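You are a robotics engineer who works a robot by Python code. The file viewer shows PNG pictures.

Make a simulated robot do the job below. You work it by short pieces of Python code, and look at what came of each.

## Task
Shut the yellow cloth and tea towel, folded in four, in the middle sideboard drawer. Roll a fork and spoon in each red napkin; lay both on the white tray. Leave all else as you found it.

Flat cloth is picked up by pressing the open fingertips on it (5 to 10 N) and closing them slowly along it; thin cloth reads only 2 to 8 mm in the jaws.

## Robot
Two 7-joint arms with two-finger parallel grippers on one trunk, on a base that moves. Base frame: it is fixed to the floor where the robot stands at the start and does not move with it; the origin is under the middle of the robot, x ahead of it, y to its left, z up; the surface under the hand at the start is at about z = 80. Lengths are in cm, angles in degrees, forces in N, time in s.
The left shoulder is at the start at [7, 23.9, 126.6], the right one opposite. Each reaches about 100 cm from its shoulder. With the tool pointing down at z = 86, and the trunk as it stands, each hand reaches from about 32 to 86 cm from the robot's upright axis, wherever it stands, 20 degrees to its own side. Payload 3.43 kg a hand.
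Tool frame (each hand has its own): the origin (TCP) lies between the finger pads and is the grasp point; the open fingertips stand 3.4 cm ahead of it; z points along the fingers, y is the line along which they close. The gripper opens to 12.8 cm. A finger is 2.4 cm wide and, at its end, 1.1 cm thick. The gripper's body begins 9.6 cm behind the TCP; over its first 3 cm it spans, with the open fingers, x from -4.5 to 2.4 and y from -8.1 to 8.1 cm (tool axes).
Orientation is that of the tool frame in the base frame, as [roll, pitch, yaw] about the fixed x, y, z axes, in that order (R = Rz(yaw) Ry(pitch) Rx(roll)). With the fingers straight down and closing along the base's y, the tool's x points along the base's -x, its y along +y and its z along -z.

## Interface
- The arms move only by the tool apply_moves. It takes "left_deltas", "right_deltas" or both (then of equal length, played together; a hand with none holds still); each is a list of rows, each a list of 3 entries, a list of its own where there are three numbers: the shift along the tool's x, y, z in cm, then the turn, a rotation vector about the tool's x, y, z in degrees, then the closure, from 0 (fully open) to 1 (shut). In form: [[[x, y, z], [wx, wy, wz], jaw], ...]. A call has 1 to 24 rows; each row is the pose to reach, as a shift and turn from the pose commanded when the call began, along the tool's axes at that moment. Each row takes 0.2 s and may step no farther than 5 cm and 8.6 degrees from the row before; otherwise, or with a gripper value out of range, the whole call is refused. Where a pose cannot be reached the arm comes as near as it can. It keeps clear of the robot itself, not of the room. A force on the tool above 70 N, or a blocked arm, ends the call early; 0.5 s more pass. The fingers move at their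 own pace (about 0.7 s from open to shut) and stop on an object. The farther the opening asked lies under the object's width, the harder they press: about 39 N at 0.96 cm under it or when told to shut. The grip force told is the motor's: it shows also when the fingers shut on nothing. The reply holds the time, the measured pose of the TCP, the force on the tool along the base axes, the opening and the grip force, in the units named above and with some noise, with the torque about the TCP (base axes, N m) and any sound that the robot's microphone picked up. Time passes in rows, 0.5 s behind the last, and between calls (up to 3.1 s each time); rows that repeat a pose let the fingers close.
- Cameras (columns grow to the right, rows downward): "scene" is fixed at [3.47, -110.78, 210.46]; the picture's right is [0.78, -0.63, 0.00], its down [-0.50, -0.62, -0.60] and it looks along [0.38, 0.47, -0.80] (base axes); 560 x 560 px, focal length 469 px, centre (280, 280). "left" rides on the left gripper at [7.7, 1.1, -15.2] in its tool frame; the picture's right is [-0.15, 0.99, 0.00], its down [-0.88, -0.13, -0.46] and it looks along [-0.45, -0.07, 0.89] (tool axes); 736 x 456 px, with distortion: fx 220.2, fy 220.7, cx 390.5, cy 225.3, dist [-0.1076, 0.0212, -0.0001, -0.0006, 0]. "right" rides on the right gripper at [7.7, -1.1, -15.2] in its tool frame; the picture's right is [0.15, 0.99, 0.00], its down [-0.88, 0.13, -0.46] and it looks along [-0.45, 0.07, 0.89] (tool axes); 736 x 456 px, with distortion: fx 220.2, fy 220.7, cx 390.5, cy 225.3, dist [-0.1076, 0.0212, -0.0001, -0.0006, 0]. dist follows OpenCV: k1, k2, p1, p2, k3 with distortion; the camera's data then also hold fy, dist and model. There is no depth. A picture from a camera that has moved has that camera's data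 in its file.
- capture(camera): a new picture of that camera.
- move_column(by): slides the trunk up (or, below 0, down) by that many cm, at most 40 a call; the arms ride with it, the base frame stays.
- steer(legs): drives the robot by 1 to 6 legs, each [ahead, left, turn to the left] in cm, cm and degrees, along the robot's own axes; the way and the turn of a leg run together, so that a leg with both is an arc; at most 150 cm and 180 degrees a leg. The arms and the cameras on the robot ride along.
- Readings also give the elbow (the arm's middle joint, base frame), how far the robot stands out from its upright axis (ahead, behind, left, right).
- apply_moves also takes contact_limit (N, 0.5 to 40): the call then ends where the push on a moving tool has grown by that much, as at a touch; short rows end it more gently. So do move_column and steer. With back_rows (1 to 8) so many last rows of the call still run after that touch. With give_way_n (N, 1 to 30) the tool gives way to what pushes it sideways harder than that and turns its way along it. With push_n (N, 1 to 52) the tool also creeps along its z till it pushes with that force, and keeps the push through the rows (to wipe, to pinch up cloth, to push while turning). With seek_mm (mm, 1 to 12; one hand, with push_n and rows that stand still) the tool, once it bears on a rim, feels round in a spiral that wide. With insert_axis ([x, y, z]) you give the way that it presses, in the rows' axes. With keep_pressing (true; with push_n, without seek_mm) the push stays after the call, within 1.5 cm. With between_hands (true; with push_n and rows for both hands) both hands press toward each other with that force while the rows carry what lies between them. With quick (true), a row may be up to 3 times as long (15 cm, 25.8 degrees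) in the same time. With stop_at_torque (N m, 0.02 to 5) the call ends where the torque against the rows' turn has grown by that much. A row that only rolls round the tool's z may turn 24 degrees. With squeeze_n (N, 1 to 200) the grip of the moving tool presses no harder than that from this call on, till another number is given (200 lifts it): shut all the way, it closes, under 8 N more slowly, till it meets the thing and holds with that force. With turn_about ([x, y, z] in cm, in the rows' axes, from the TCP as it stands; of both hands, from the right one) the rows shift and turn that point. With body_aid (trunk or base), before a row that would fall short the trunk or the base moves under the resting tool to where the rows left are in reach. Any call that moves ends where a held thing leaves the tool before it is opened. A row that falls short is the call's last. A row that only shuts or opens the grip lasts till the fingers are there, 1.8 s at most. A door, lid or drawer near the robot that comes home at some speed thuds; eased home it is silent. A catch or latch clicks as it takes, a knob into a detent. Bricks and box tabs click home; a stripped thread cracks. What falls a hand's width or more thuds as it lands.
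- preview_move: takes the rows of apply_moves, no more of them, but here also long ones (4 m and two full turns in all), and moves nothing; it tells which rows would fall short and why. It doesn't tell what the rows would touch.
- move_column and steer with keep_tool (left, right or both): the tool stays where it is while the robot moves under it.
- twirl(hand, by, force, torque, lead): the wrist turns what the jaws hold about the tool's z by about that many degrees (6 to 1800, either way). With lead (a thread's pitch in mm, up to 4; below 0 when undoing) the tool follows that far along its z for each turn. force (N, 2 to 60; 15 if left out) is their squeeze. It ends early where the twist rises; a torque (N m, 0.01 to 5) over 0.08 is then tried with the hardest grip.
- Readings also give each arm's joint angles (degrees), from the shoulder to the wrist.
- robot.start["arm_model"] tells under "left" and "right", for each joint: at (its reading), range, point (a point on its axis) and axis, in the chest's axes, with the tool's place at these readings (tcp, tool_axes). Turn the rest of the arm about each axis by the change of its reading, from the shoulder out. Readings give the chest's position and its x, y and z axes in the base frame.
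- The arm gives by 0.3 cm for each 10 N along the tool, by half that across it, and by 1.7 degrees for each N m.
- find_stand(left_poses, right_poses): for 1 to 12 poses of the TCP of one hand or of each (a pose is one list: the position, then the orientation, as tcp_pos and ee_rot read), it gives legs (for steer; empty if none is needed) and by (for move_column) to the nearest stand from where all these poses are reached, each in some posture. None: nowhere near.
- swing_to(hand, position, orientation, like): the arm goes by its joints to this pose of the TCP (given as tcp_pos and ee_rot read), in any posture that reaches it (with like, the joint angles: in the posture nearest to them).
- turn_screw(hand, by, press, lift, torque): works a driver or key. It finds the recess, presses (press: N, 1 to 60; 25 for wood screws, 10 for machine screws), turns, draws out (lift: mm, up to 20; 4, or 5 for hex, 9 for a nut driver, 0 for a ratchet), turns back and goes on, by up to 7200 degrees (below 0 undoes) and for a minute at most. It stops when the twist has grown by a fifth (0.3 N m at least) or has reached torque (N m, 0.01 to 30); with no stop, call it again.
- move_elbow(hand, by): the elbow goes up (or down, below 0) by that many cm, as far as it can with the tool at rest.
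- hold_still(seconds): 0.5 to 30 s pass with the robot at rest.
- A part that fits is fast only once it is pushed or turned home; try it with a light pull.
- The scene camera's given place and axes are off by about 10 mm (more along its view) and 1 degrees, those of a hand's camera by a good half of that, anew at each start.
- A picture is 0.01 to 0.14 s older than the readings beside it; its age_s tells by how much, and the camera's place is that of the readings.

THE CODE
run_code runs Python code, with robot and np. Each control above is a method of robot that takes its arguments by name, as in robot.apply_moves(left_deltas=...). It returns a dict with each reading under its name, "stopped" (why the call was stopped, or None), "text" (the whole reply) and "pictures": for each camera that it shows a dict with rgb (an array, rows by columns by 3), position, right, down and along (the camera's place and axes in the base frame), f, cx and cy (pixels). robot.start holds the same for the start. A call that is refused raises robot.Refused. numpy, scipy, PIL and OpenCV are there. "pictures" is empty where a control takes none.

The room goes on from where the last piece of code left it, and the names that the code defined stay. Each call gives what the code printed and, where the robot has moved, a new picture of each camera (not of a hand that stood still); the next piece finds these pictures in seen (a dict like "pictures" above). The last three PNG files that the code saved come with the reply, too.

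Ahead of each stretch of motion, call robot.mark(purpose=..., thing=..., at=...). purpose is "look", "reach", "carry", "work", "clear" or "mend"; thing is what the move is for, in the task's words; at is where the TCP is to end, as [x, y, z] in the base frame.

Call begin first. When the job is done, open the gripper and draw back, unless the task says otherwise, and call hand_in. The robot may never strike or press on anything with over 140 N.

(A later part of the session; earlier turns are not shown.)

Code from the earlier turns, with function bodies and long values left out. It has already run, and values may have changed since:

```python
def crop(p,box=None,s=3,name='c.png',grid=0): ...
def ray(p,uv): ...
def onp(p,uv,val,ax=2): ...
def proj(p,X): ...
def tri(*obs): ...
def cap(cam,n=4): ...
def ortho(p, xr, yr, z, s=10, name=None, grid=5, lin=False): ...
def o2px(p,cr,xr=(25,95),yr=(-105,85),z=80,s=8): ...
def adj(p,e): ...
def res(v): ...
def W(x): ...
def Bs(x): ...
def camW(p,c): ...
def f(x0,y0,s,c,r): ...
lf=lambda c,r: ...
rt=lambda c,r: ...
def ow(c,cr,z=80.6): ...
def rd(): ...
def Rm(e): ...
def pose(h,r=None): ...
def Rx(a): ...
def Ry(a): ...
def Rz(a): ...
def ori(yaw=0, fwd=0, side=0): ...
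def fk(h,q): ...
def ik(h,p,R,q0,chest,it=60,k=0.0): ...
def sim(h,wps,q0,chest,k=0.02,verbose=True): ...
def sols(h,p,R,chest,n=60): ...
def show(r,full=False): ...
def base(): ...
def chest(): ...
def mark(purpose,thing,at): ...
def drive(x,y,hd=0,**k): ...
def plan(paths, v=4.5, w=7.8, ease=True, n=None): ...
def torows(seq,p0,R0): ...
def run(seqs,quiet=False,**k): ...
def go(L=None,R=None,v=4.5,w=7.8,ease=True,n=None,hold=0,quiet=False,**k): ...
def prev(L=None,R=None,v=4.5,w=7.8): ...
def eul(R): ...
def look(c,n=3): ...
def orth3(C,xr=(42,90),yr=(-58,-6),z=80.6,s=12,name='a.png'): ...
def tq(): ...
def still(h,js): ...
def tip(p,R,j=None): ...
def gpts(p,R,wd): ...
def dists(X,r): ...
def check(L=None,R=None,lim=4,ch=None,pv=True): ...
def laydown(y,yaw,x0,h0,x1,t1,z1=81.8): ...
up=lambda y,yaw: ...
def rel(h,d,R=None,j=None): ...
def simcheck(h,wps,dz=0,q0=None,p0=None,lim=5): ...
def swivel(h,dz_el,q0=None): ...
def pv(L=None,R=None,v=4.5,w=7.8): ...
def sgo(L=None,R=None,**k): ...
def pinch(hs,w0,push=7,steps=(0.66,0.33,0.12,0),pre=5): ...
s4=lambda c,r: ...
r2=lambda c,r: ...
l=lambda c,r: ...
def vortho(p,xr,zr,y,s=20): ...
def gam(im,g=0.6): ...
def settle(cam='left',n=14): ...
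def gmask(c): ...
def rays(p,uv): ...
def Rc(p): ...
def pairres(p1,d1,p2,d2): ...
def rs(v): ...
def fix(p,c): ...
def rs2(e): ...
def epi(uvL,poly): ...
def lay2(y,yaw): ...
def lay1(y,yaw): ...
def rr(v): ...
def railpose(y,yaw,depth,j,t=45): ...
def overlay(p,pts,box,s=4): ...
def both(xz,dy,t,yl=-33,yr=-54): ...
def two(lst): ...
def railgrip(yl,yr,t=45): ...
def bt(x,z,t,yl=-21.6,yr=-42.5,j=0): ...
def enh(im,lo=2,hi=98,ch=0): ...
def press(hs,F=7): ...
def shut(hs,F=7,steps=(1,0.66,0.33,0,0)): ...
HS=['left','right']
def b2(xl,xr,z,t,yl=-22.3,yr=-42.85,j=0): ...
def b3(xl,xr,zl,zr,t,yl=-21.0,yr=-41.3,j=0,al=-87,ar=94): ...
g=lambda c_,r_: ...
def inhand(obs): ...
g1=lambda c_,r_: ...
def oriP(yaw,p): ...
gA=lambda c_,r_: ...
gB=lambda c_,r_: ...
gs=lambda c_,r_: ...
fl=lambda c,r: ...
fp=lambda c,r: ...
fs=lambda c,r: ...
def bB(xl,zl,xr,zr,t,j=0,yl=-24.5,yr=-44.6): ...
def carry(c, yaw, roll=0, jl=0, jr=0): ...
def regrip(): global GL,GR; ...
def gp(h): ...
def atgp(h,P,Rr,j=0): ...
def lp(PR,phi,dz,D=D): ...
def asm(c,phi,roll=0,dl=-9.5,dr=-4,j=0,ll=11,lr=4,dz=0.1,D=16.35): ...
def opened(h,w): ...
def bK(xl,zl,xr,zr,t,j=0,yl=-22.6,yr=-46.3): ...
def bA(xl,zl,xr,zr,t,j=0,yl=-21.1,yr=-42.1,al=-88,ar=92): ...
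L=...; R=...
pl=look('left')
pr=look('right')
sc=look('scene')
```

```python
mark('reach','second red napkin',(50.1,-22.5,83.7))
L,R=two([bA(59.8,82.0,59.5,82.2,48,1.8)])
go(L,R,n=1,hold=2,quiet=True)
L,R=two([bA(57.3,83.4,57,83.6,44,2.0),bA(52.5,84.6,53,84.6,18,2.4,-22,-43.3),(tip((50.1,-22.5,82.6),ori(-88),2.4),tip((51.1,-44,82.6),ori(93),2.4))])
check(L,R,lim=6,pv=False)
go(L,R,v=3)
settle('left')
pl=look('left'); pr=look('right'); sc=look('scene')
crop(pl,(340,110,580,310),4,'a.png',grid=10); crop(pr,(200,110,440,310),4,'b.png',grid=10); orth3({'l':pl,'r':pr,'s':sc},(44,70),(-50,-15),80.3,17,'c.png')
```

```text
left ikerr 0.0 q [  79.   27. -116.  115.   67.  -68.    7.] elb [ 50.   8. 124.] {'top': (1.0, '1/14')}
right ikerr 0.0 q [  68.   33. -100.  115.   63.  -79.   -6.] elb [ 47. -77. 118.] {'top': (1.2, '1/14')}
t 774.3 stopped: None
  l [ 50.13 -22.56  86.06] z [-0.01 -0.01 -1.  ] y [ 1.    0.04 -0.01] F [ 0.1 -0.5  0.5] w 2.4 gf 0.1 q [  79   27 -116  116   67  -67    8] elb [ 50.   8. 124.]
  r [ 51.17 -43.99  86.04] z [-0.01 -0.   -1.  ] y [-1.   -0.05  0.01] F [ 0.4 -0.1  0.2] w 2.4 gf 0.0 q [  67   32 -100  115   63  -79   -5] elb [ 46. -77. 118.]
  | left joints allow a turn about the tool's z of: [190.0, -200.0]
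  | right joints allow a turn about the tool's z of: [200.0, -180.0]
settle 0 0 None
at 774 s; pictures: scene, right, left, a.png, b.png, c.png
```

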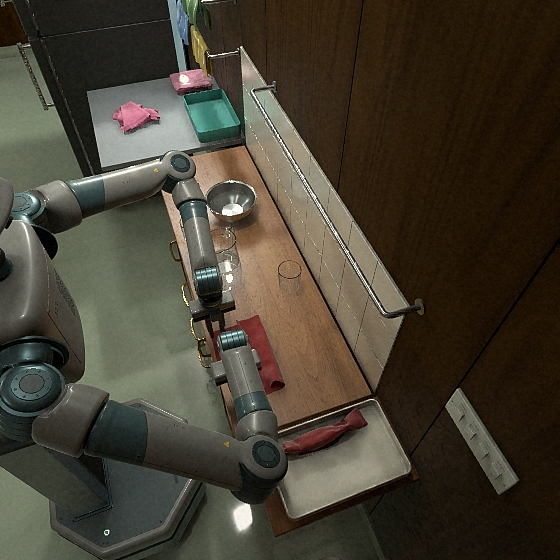

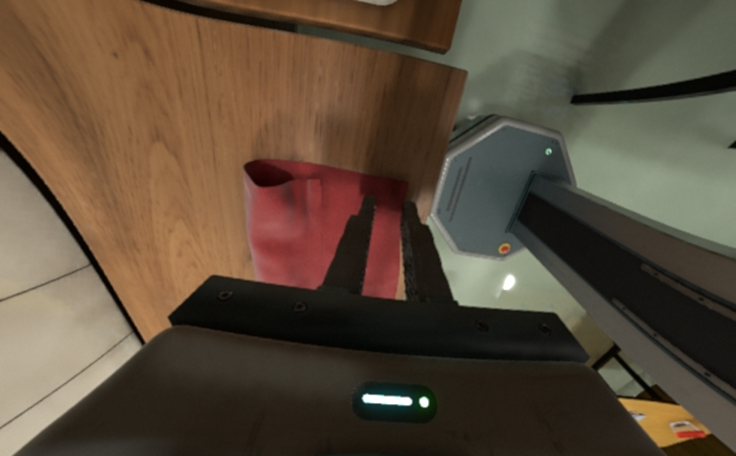

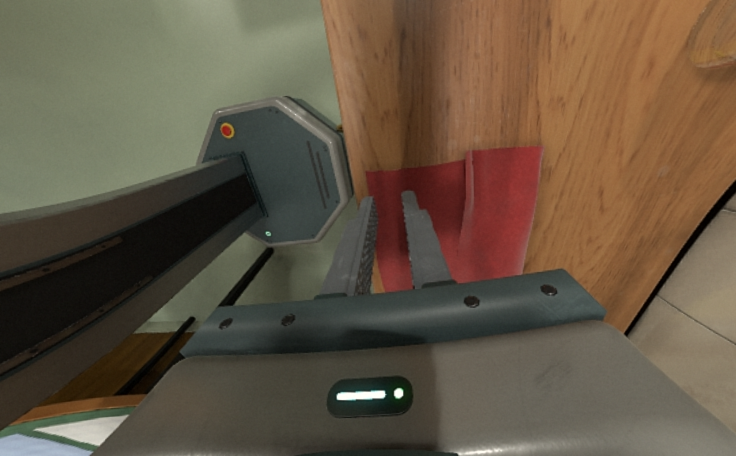

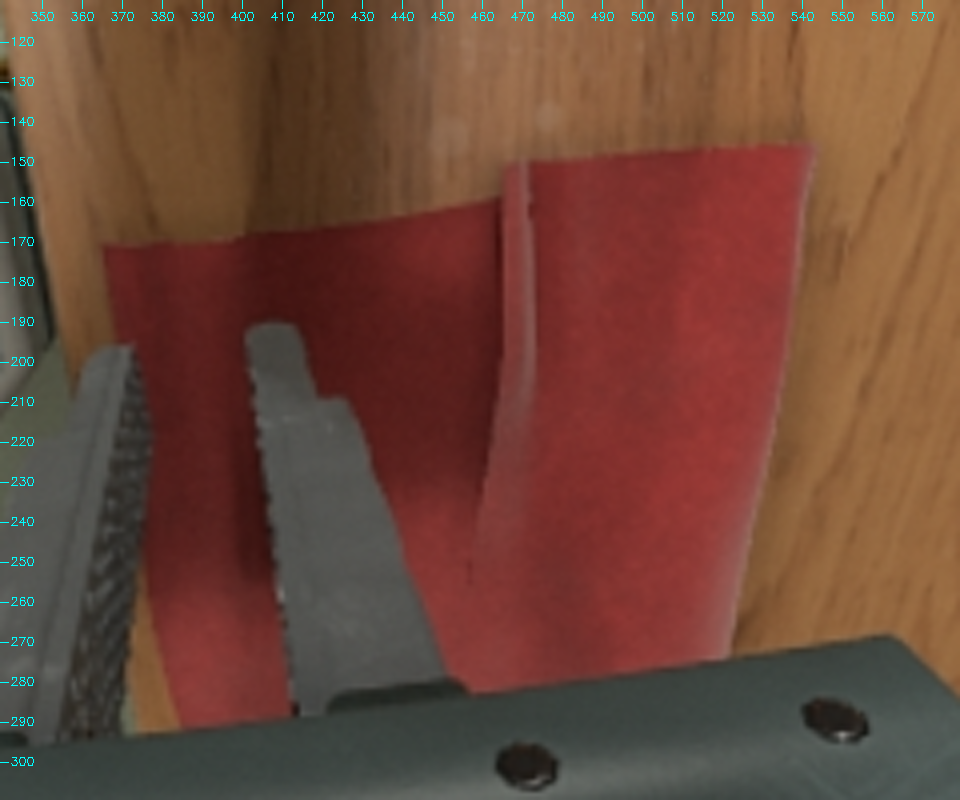

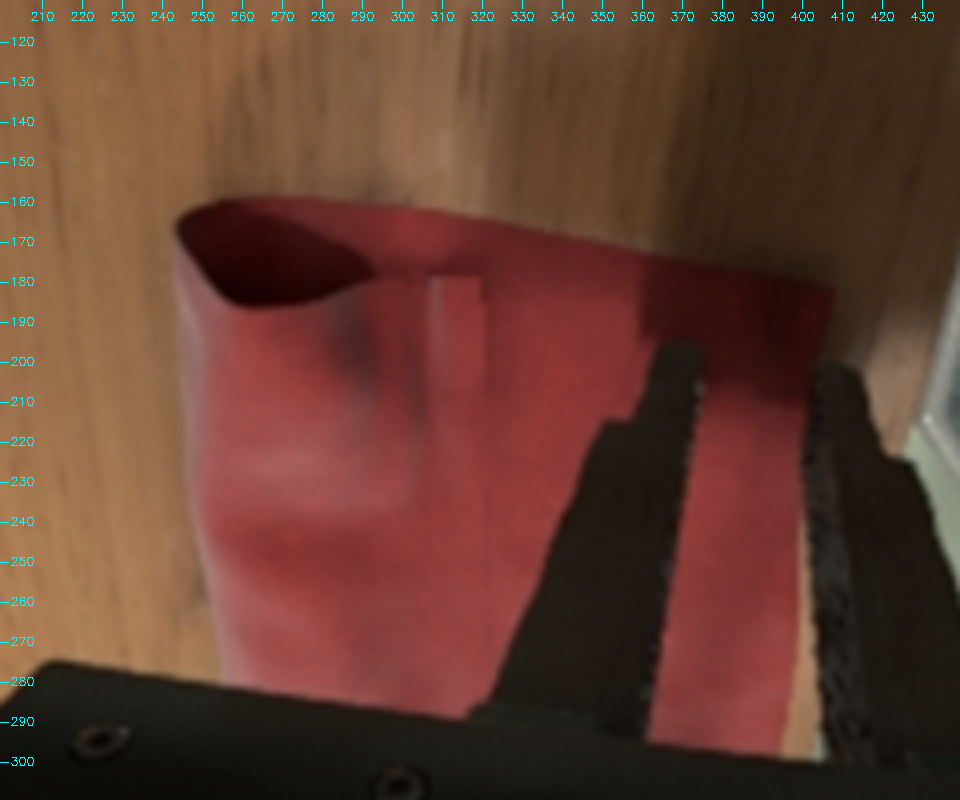

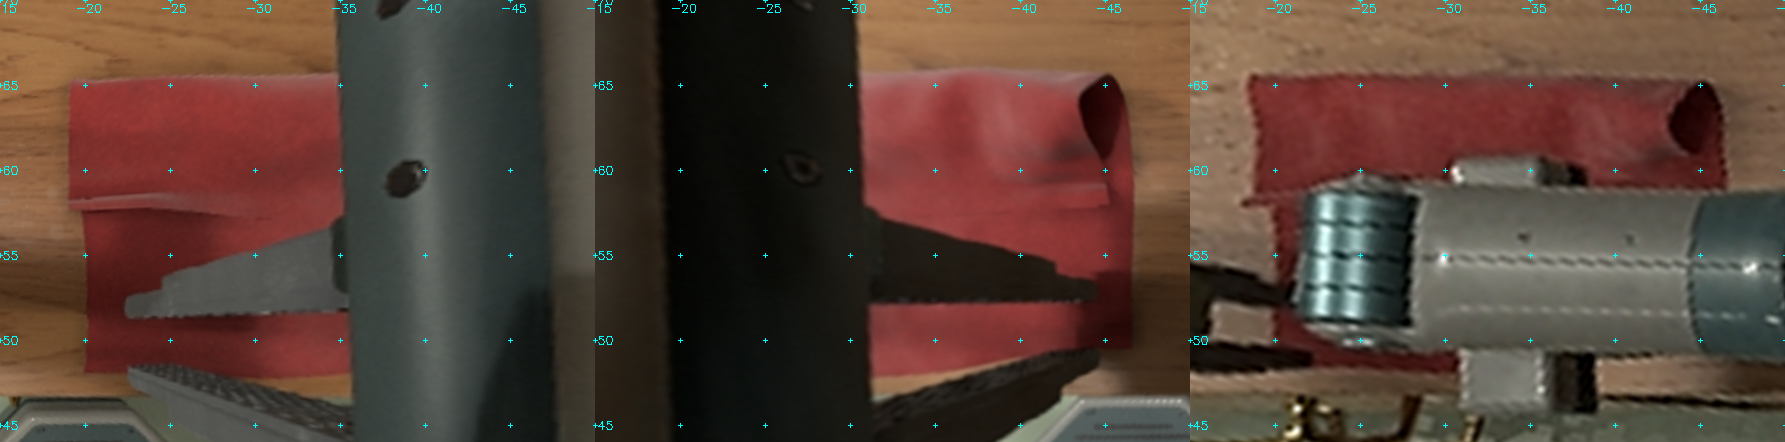

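```python
C={c:look(c) for c in ('scene','left','right')}
crop(C['left'],None,1.6,'l.png'); crop(C['right'],None,1.6,'r.png')
orth3(C,(42,80),(-56,-10),80.6,12,'a.png')
print(pose('left'),pose('right'),base(),chest())
```

```text
(array([ 50.13, -22.56,  86.06]), array([[-0.04,  1.  , -0.01],
       [ 1.  ,  0.04, -0.01],
       [-0.01, -0.01, -1.  ]])) (array([ 51.17, -43.99,  86.04]), array([[ 0.05, -1.  , -0.01],
       [-1.  , -0.05, -0.  ],
       [ 0.  ,  0.01, -1.  ]])) (array([  4.39, -32.69]), 0.25) [  4.87 -32.6  132.65]
at 774 s; pictures: l.png, r.png, a.png
```

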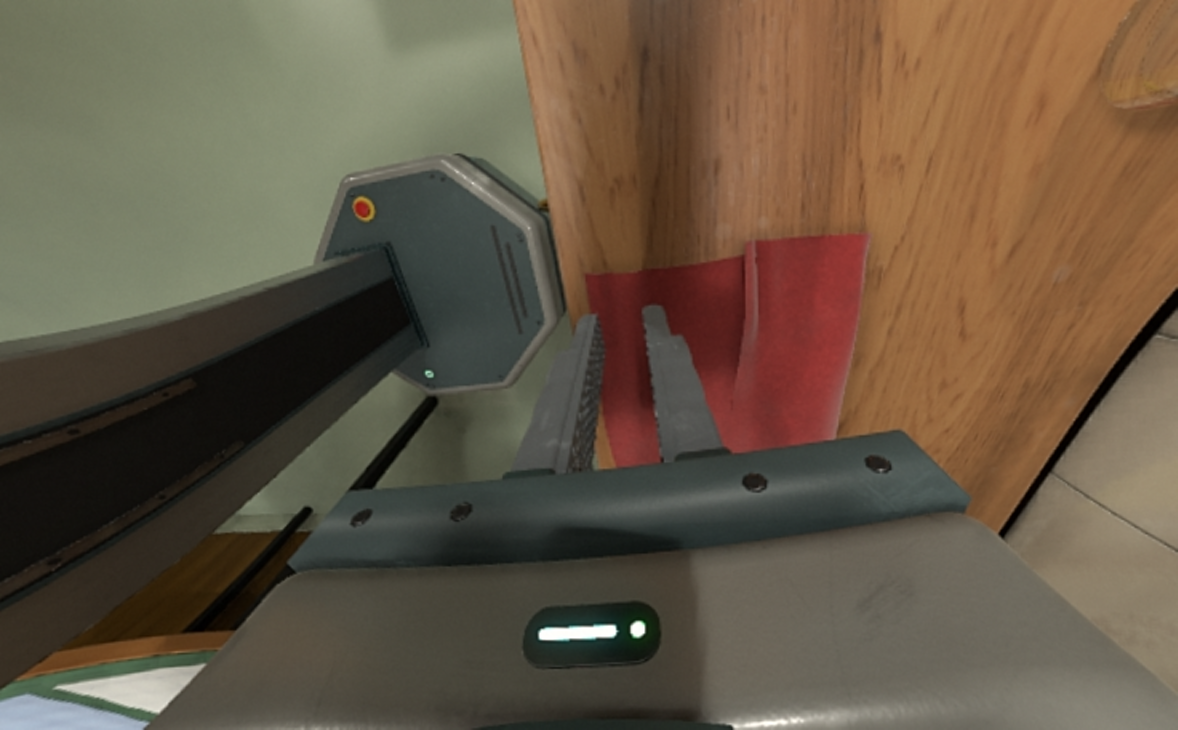

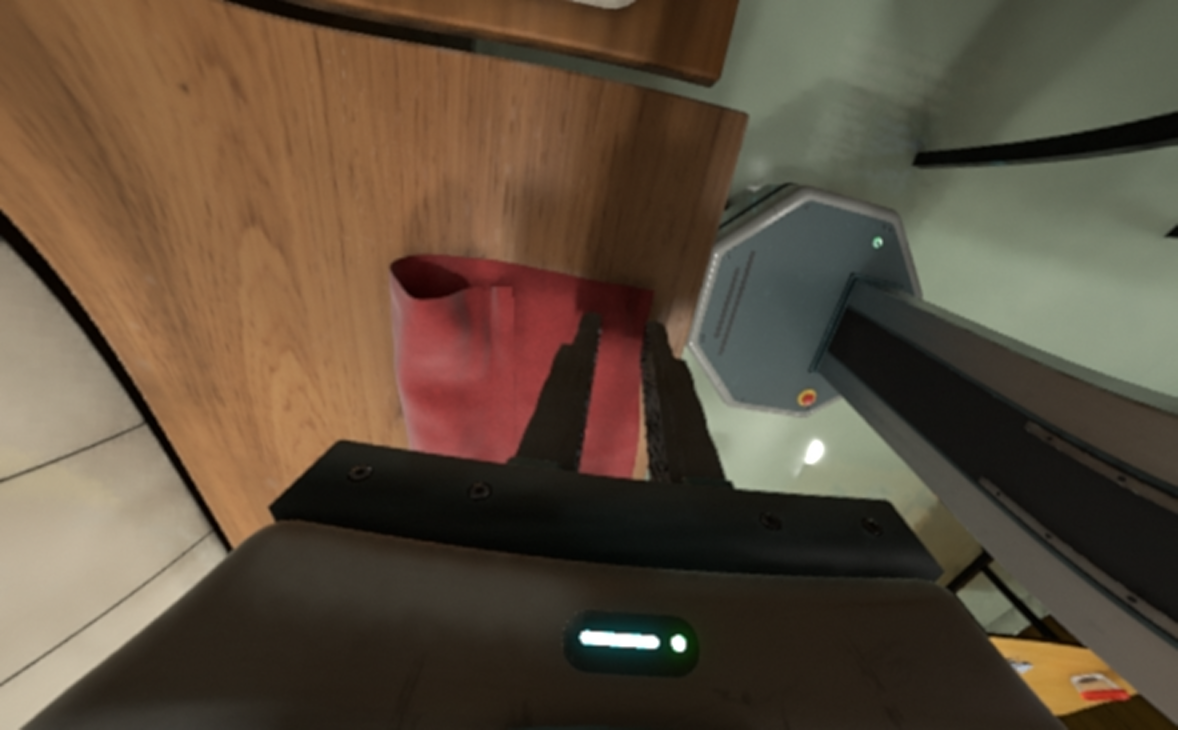

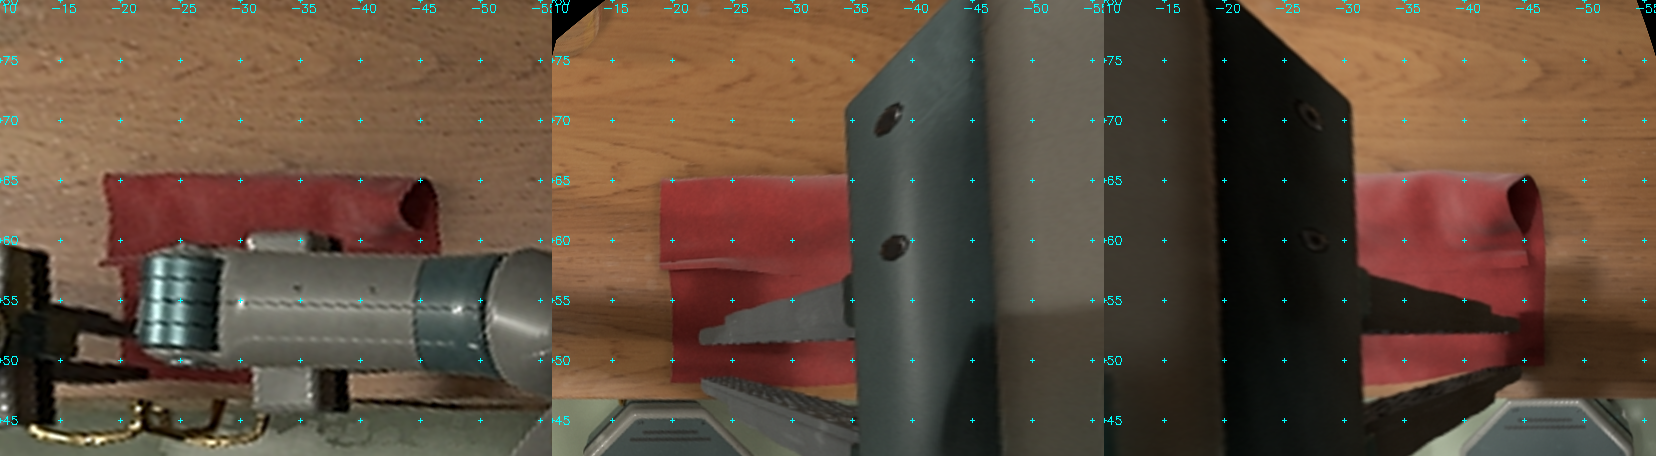

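```python
mark('reach','red napkin',(50.0,-22.5,83.5))
r=go([((50.0,-22.5,83.75),ori(-88),2.4)],[((51.2,-44,83.9),ori(93),2.4)],v=2)
press(HS); r=shut(HS)
```

```text
t 775.3 stopped: None
  l [ 49.96 -22.51  83.69] z [ 0.  0. -1.] y [1.   0.03 0.  ] F [ 0.1 -0.6  0.5] w 2.4 gf 0.1 q [  77   26 -117  114   64  -67    8] elb [ 49.   8. 122.]
  r [ 51.17 -44.06  83.89] z [ 0.   -0.01 -1.  ] y [-1.   -0.06 -0.  ] F [ 0.3 -0.5  0.6] w 2.4 gf 0.0 q [  66   32 -101  113   61  -78   -6] elb [ 46. -76. 116.]
  | left joints allow a turn about the tool's z of: [190.0, -200.0]
  | right joints allow a turn about the tool's z of: [210.0, -180.0]
press [np.float64(83.46), np.float64(83.67)] [6.5 8.7]
t 778.5 stopped: None
  l [ 49.97 -22.51  83.47] z [ 0.01 -0.   -1.  ] y [1.   0.03 0.01] F [-0.6  0.4  6.3] w 0.19 gf 21.7 q [  77   26 -117  113   64  -66    7] elb [ 49.   8. 122.]
  r [ 51.18 -43.94  83.68] z [ 0.   -0.01 -1.  ] y [-1.   -0.06 -0.  ] F [ 0.7 -0.7  8. ] w 0.19 gf 23.9 q [  65   32 -101  113   60  -78   -6] elb [ 46. -76. 116.]
  | left joints allow a turn about the tool's z of: [190.0, -200.0]
  | right joints allow a turn about the tool's z of: [210.0, -180.0]
at 779 s; pictures: scene, right, left
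```

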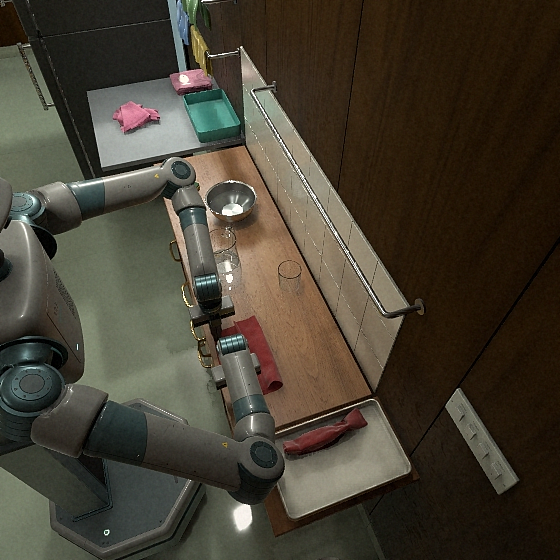

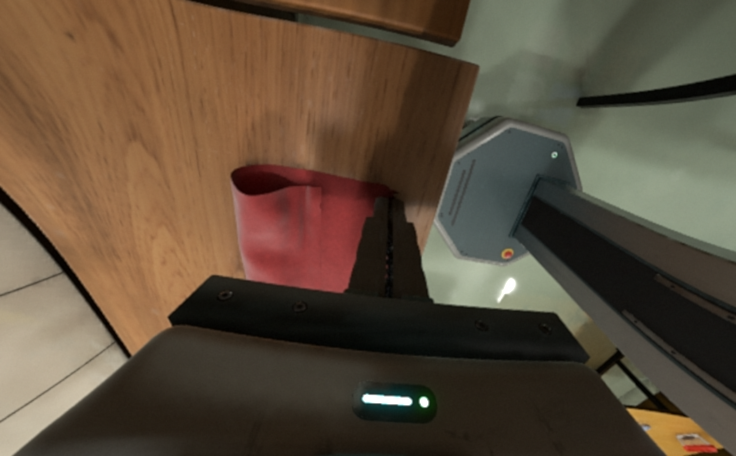

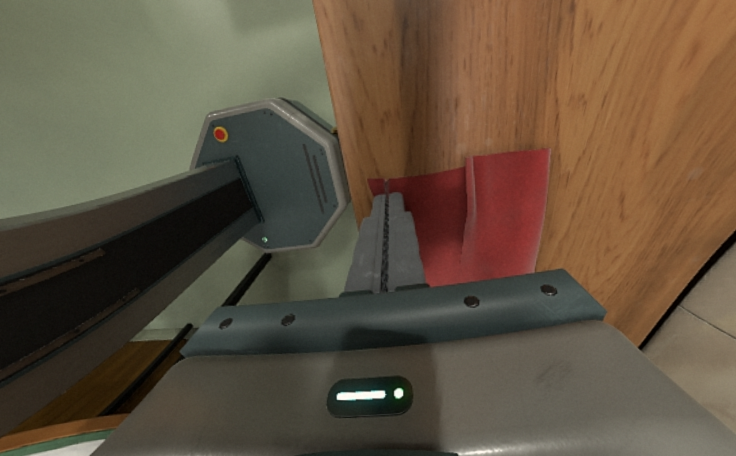

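```python
def b2(xl,zl,xr,zr,t,j=0,yl=-21.9,yr=-43.2,al=-89,ar=92): return tip((xl,yl,zl),ori(al,t),j),tip((xr,yr,zr),ori(ar,t),j)
P1=[b2(50.5,82.8,51.7,82.7,2,yl=-22.4,yr=-43.8,al=-88,ar=93),b2(53.4,87.5,54.5,86.9,0,yl=-22.2,yr=-43.6),b2(59.5,90.3,60,89.3,-7),b2(65.3,88.8,65,88,-14,al=-90,ar=90)]
P2=[b2(68.6,85,67.5,84.5,-19,al=-90,ar=88),b2(70,81.3,67.8,81.3,-21,al=-92,ar=87)]
L,R=two(P1+P2); check(L,R)
```

```text
left ikerr 0.0 q [  74.    5. -107.   38.  106.  -84.  -61.] elb [ 52.  -7. 120.] {'top': (0.9, '17/17')}
right ikerr 0.0 q [ 70.  12. -93.  50.  92. -88. -48.] elb [ 51. -62. 118.] {'top': (0.9, '17/17')}
9 rows: every row is in reach
at 779 s; pictures: scene
```

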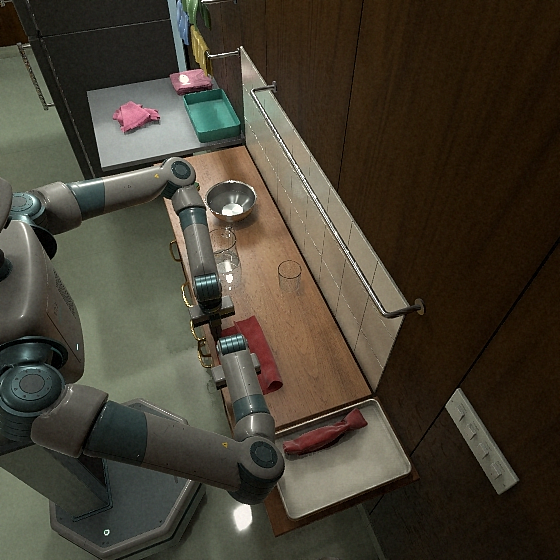

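```python
mark('work','red napkin',(66,-21.9,92))
L,R=two(P1); r=go(L,R,v=2.0,w=4)
```

```text
t 781.7 stopped: None
  l [ 66.09 -21.85  91.85] z [-0.24 -0.   -0.97] y [ 0.97  0.01 -0.24] F [-0.5 -0.1  0.2] w 0.19 gf 21.9 q [  83   20 -106   78   99  -78  -34] elb [ 52.   3. 127.]
  r [ 65.77 -43.27  91.08] z [-0.24  0.   -0.97] y [-0.97  0.    0.24] F [0.8 0.3 0.1] w 0.19 gf 23.7 q [ 74  23 -92  79  89 -87 -33] elb [ 51. -70. 121.]
  | left joints allow a turn about the tool's z of: [130.0, -210.0]
  | right joints allow a turn about the tool's z of: [200.0, -130.0]
at 782 s; pictures: scene, right, left
```

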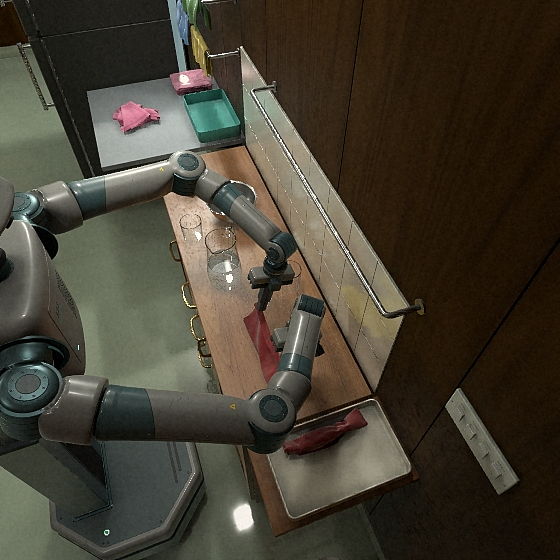

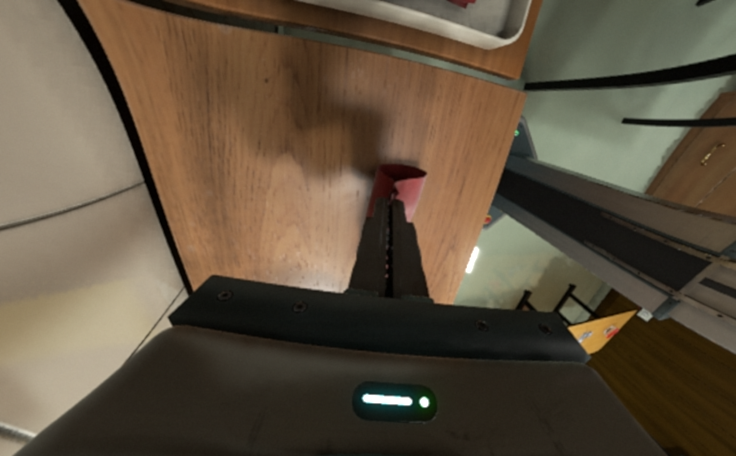

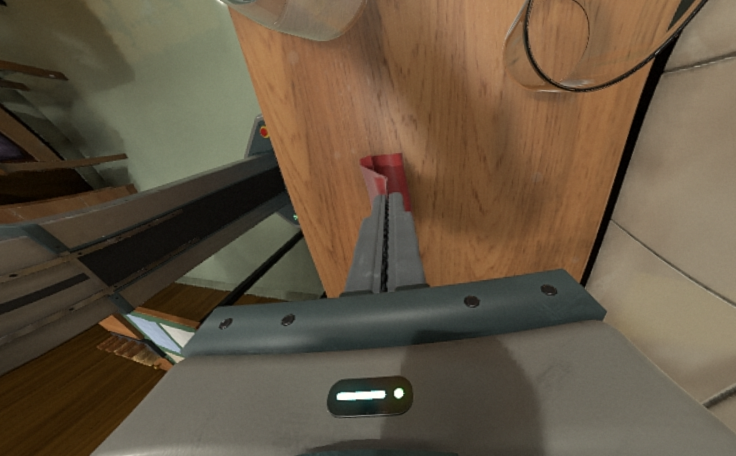

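```python
C={c:look(c) for c in ('scene','left','right')}
crop(C['left'],(330,120,450,230),7,'l.png',10); crop(C['right'],(340,130,460,240),7,'r.png',10)
orth3(C,(50,80),(-54,-12),80.6,13,'a.png')
```

```text
at 782 s; pictures: l.png, r.png, a.png
```

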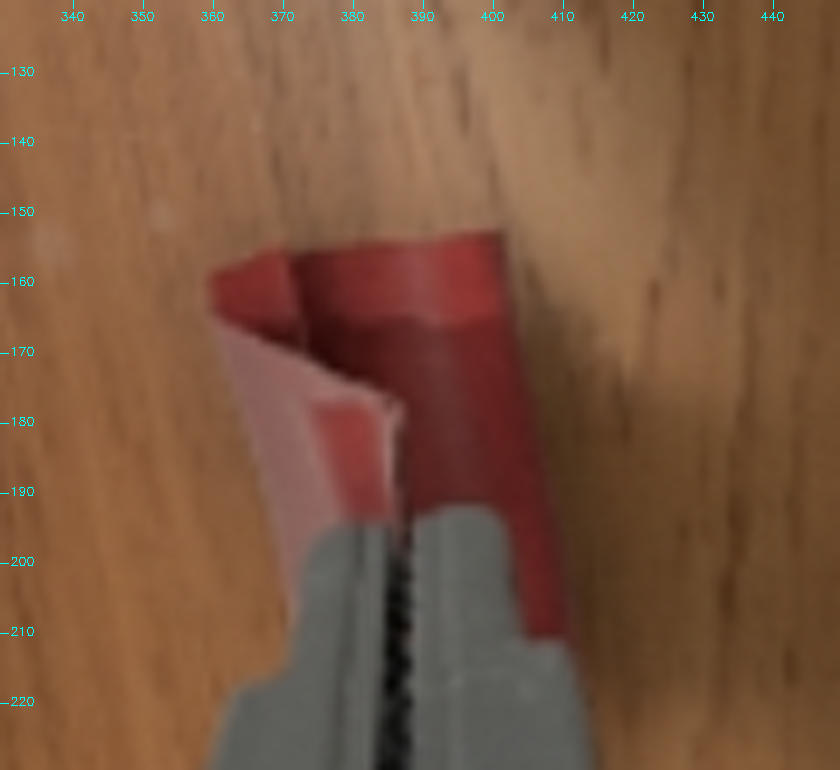

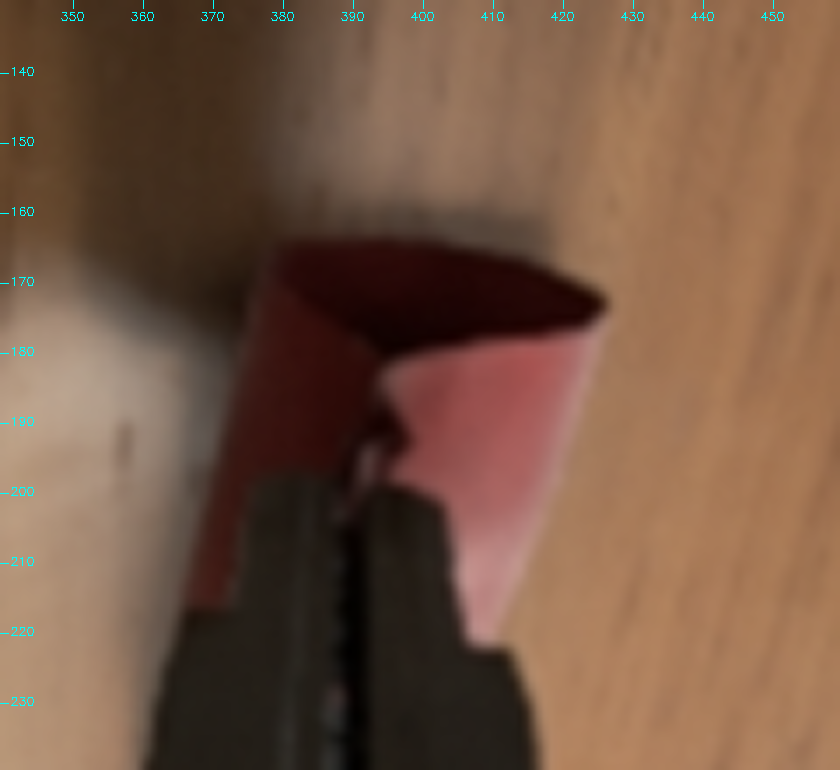

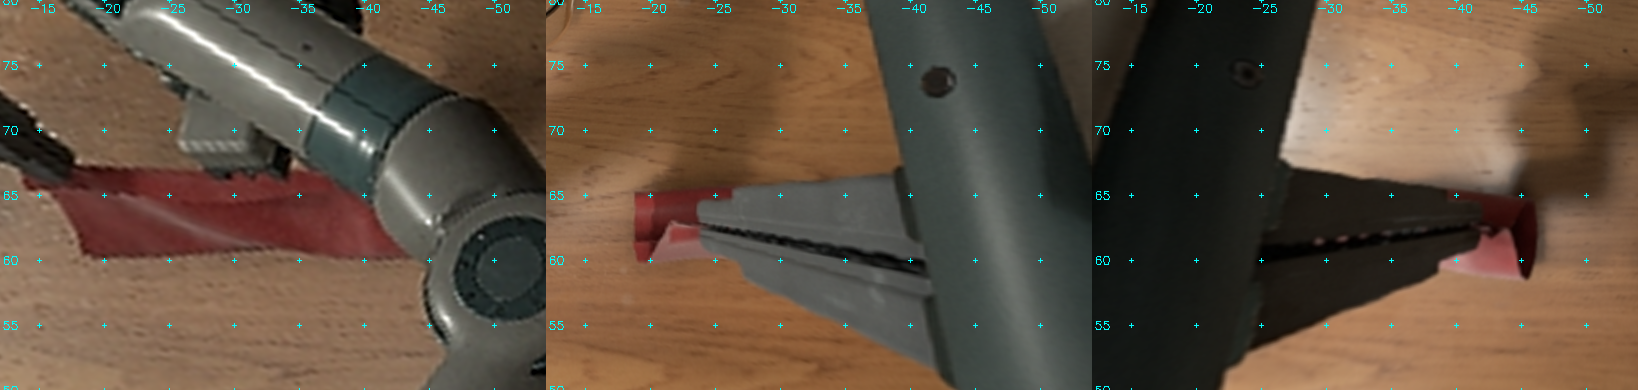

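```python
mark('work','red napkin',(71.2,-21.9,84.5))
L,R=two(P2); r=go(L,R,v=1.5,w=3)
C={c:look(c) for c in ('scene','left','right')}
crop(C['left'],(300,110,450,240),6,'l.png',10); crop(C['right'],(340,120,490,250),6,'r.png',10)
orth3(C,(50,80),(-54,-12),80.8,13,'a.png')
```

```text
t 783.9 stopped: None
  l [ 71.27 -21.96  84.42] z [-0.36  0.   -0.93] y [ 0.93 -0.04 -0.36] F [-1.4 -1.2  0.7] w 0.19 gf 21.5 q [  74    6 -104   41  103  -85  -59] elb [ 52.  -7. 120.]
  r [ 69.1  -43.24  84.42] z [-0.36 -0.   -0.93] y [-0.93  0.05  0.36] F [ 1.1 -0.1  0.4] w 0.19 gf 23.6 q [ 69  13 -92  52  91 -89 -47] elb [ 51. -62. 117.]
  | left joints allow a turn about the tool's z of: [110.0, -240.0]
  | right joints allow a turn about the tool's z of: [220.0, -120.0]
at 784 s; pictures: scene, right, left, l.png, r.png, a.png
```

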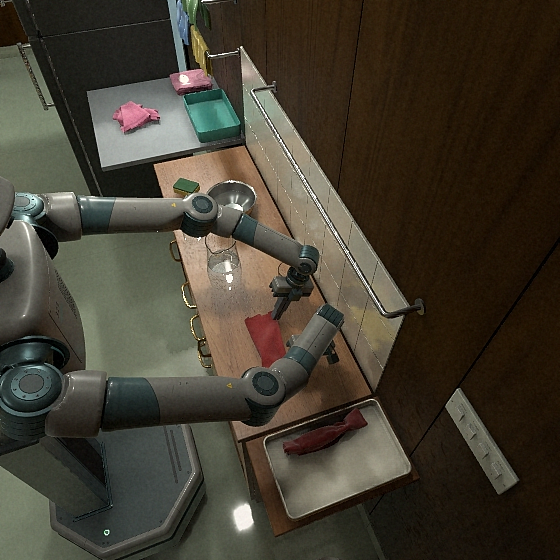

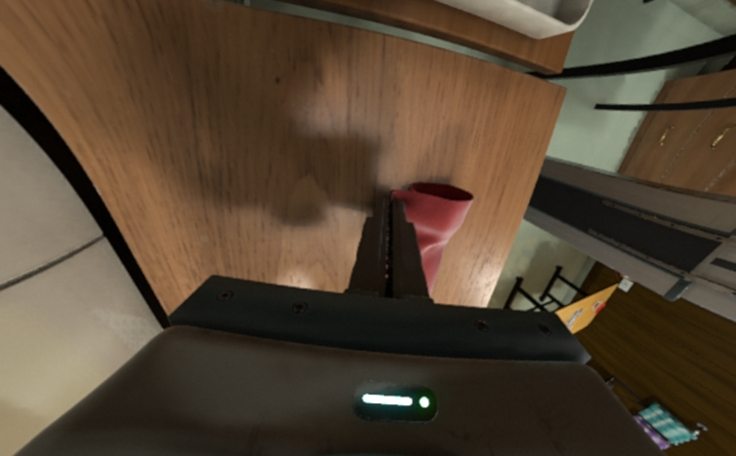

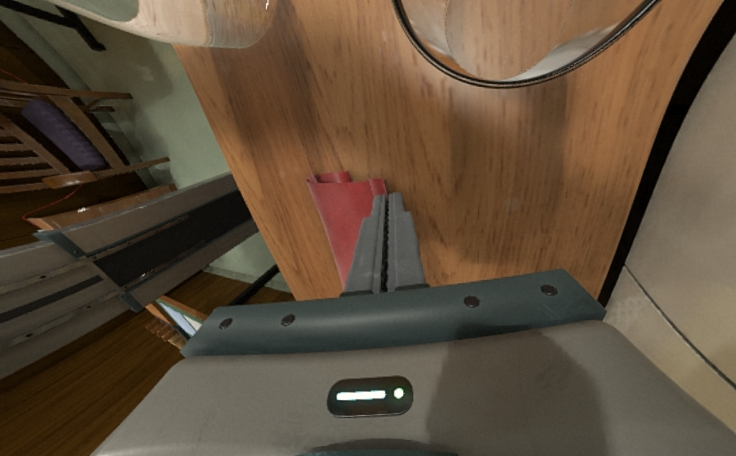

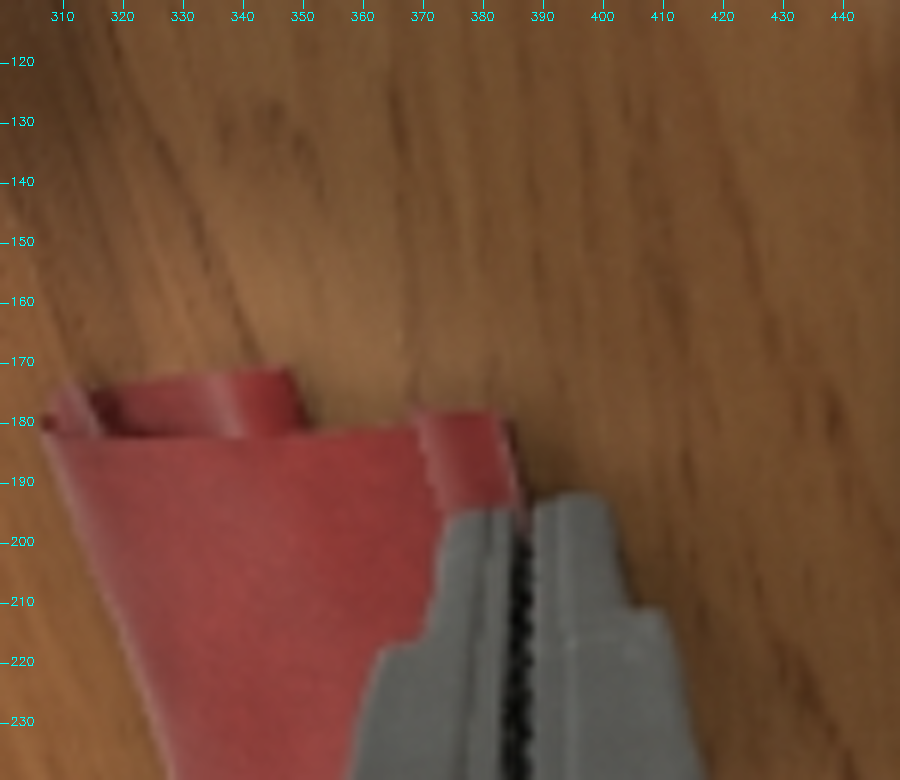

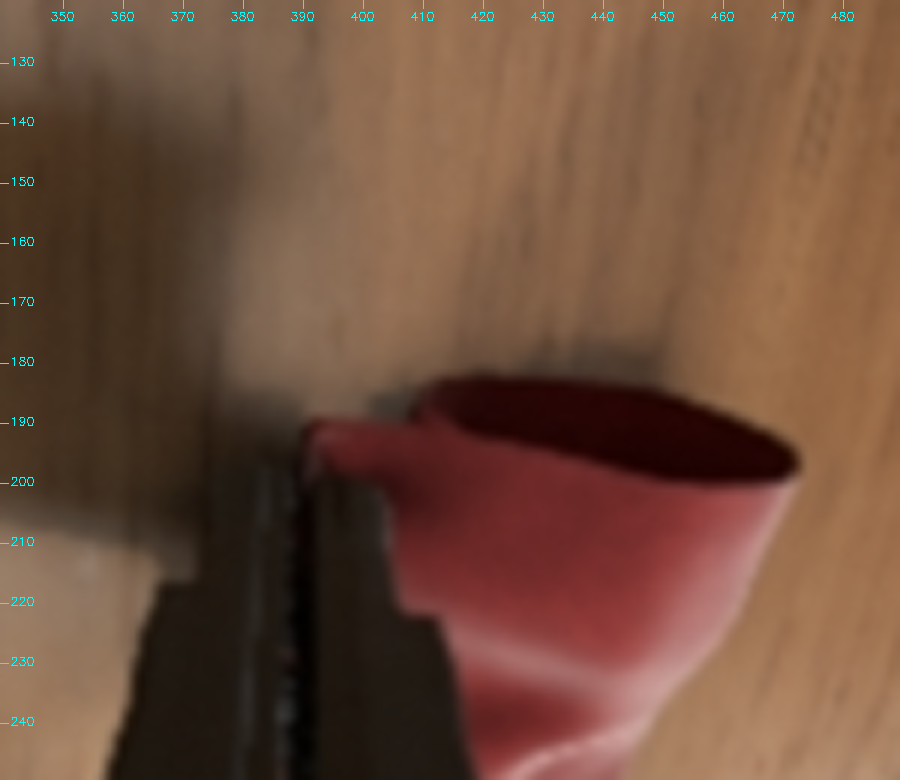

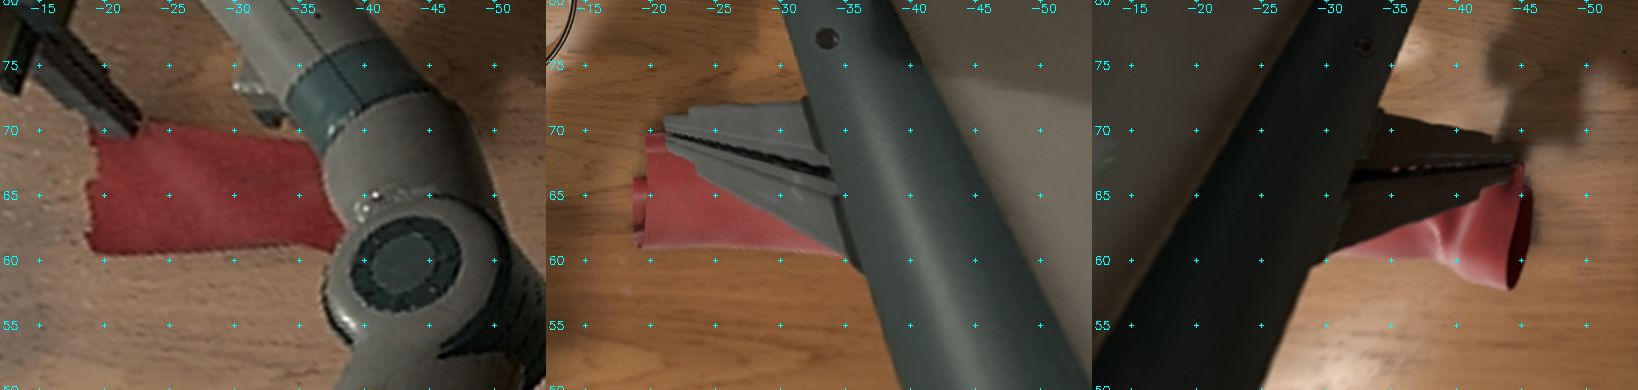

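```python
Lr=[rel('left',(0.4,0,0.3),None,1.8)]; Rr_=[rel('right',(0.4,0,0.3),None,1.8)]
L=[tip((71.2,-22.2,84.8),ori(-91,-17),2.2),tip((68.5,-23.5,87.5),ori(-90,-8),5),tip((65.5,-24.8,87),oriP(-90,6),9)]
R=[tip((69.2,-43.4,85.2),ori(88,-17),2.2),tip((67,-44,88.2),ori(89,-8),5),tip((63.8,-44.5,87.8),oriP(90,0),10)]
check(Lr+L,Rr_+R)
```

```text
left ikerr 0.0 q [  82.   24. -107.   91.   84.  -64.  -22.] elb [ 51.   6. 126.] {'top': (1.1, '1/9')}
right ikerr 0.0 q [ 74.  29. -94.  96.  74. -80. -21.] elb [ 49. -74. 122.] {'top': (1.2, '1/9')}
5 rows: every row is in reach
at 784 s; pictures: scene
```

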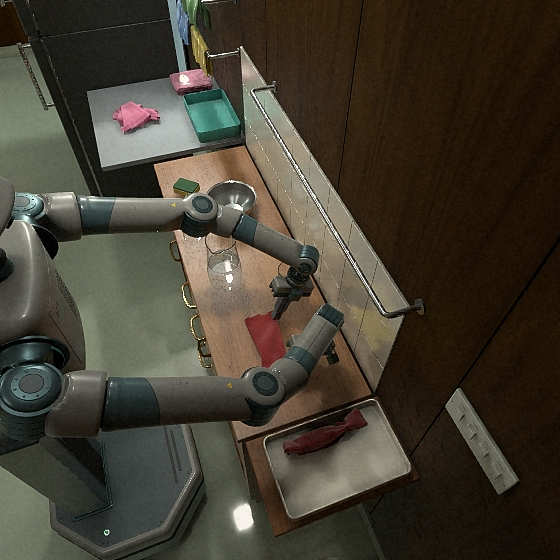

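```python
mark('clear','red napkin',(71.8,-22.2,88))
r=go(Lr,Rr_,n=1,hold=2,quiet=True)
r=go(L[:1],R[:1],v=2)
```

```text
t 786.6 stopped: None
  l [ 72.1  -22.19  88.  ] z [-0.29  0.   -0.96] y [ 0.96 -0.02 -0.29] F [-0.6 -0.5  0. ] w 2.21 gf 0.0 q [  78   10 -106   52  103  -82  -52] elb [ 53.  -4. 123.]
  r [ 70.16 -43.4   88.47] z [-0.29  0.   -0.96] y [-0.96  0.04  0.29] F [ 0.9  0.1 -0.5] w 2.08 gf 0.1 q [ 73  16 -92  61  91 -88 -43] elb [ 52. -65. 120.]
  | left joints allow a turn about the tool's z of: [120.0, -230.0]
  | right joints allow a turn about the tool's z of: [210.0, -120.0]
at 787 s; pictures: scene, right, left
```

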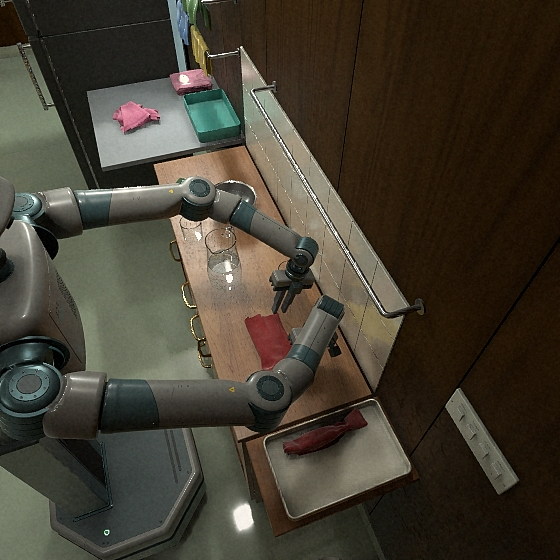

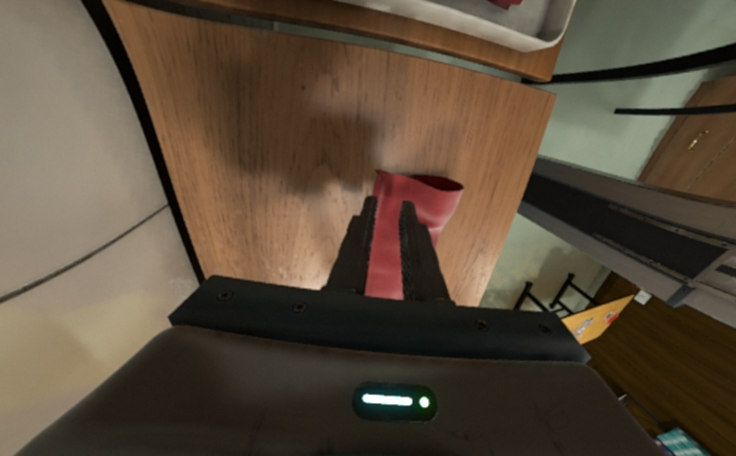

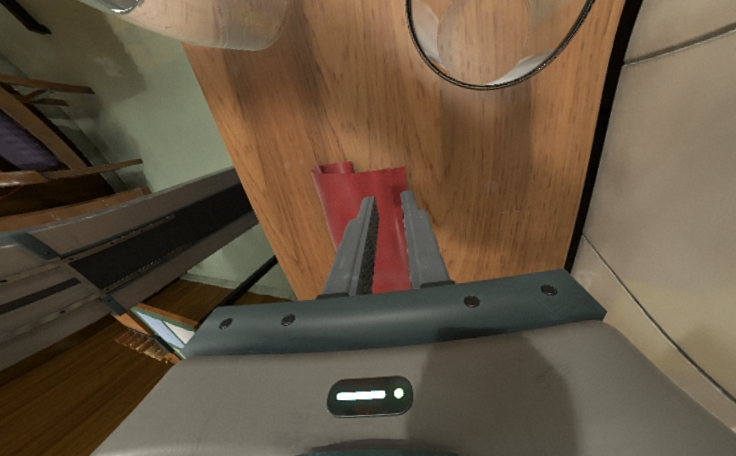

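```python
settle('right')
C={c:look(c) for c in ('scene','left','right')}
C0=C
crop(C['left'],(290,140,450,300),5,'l.png',10); crop(C['right'],(340,150,490,300),5,'r.png',10)
orth3(C,(52,78),(-52,-14),80.8,14,'a.png')
```

```text
settle 0 0 None
at 787 s; pictures: l.png, r.png, a.png
```

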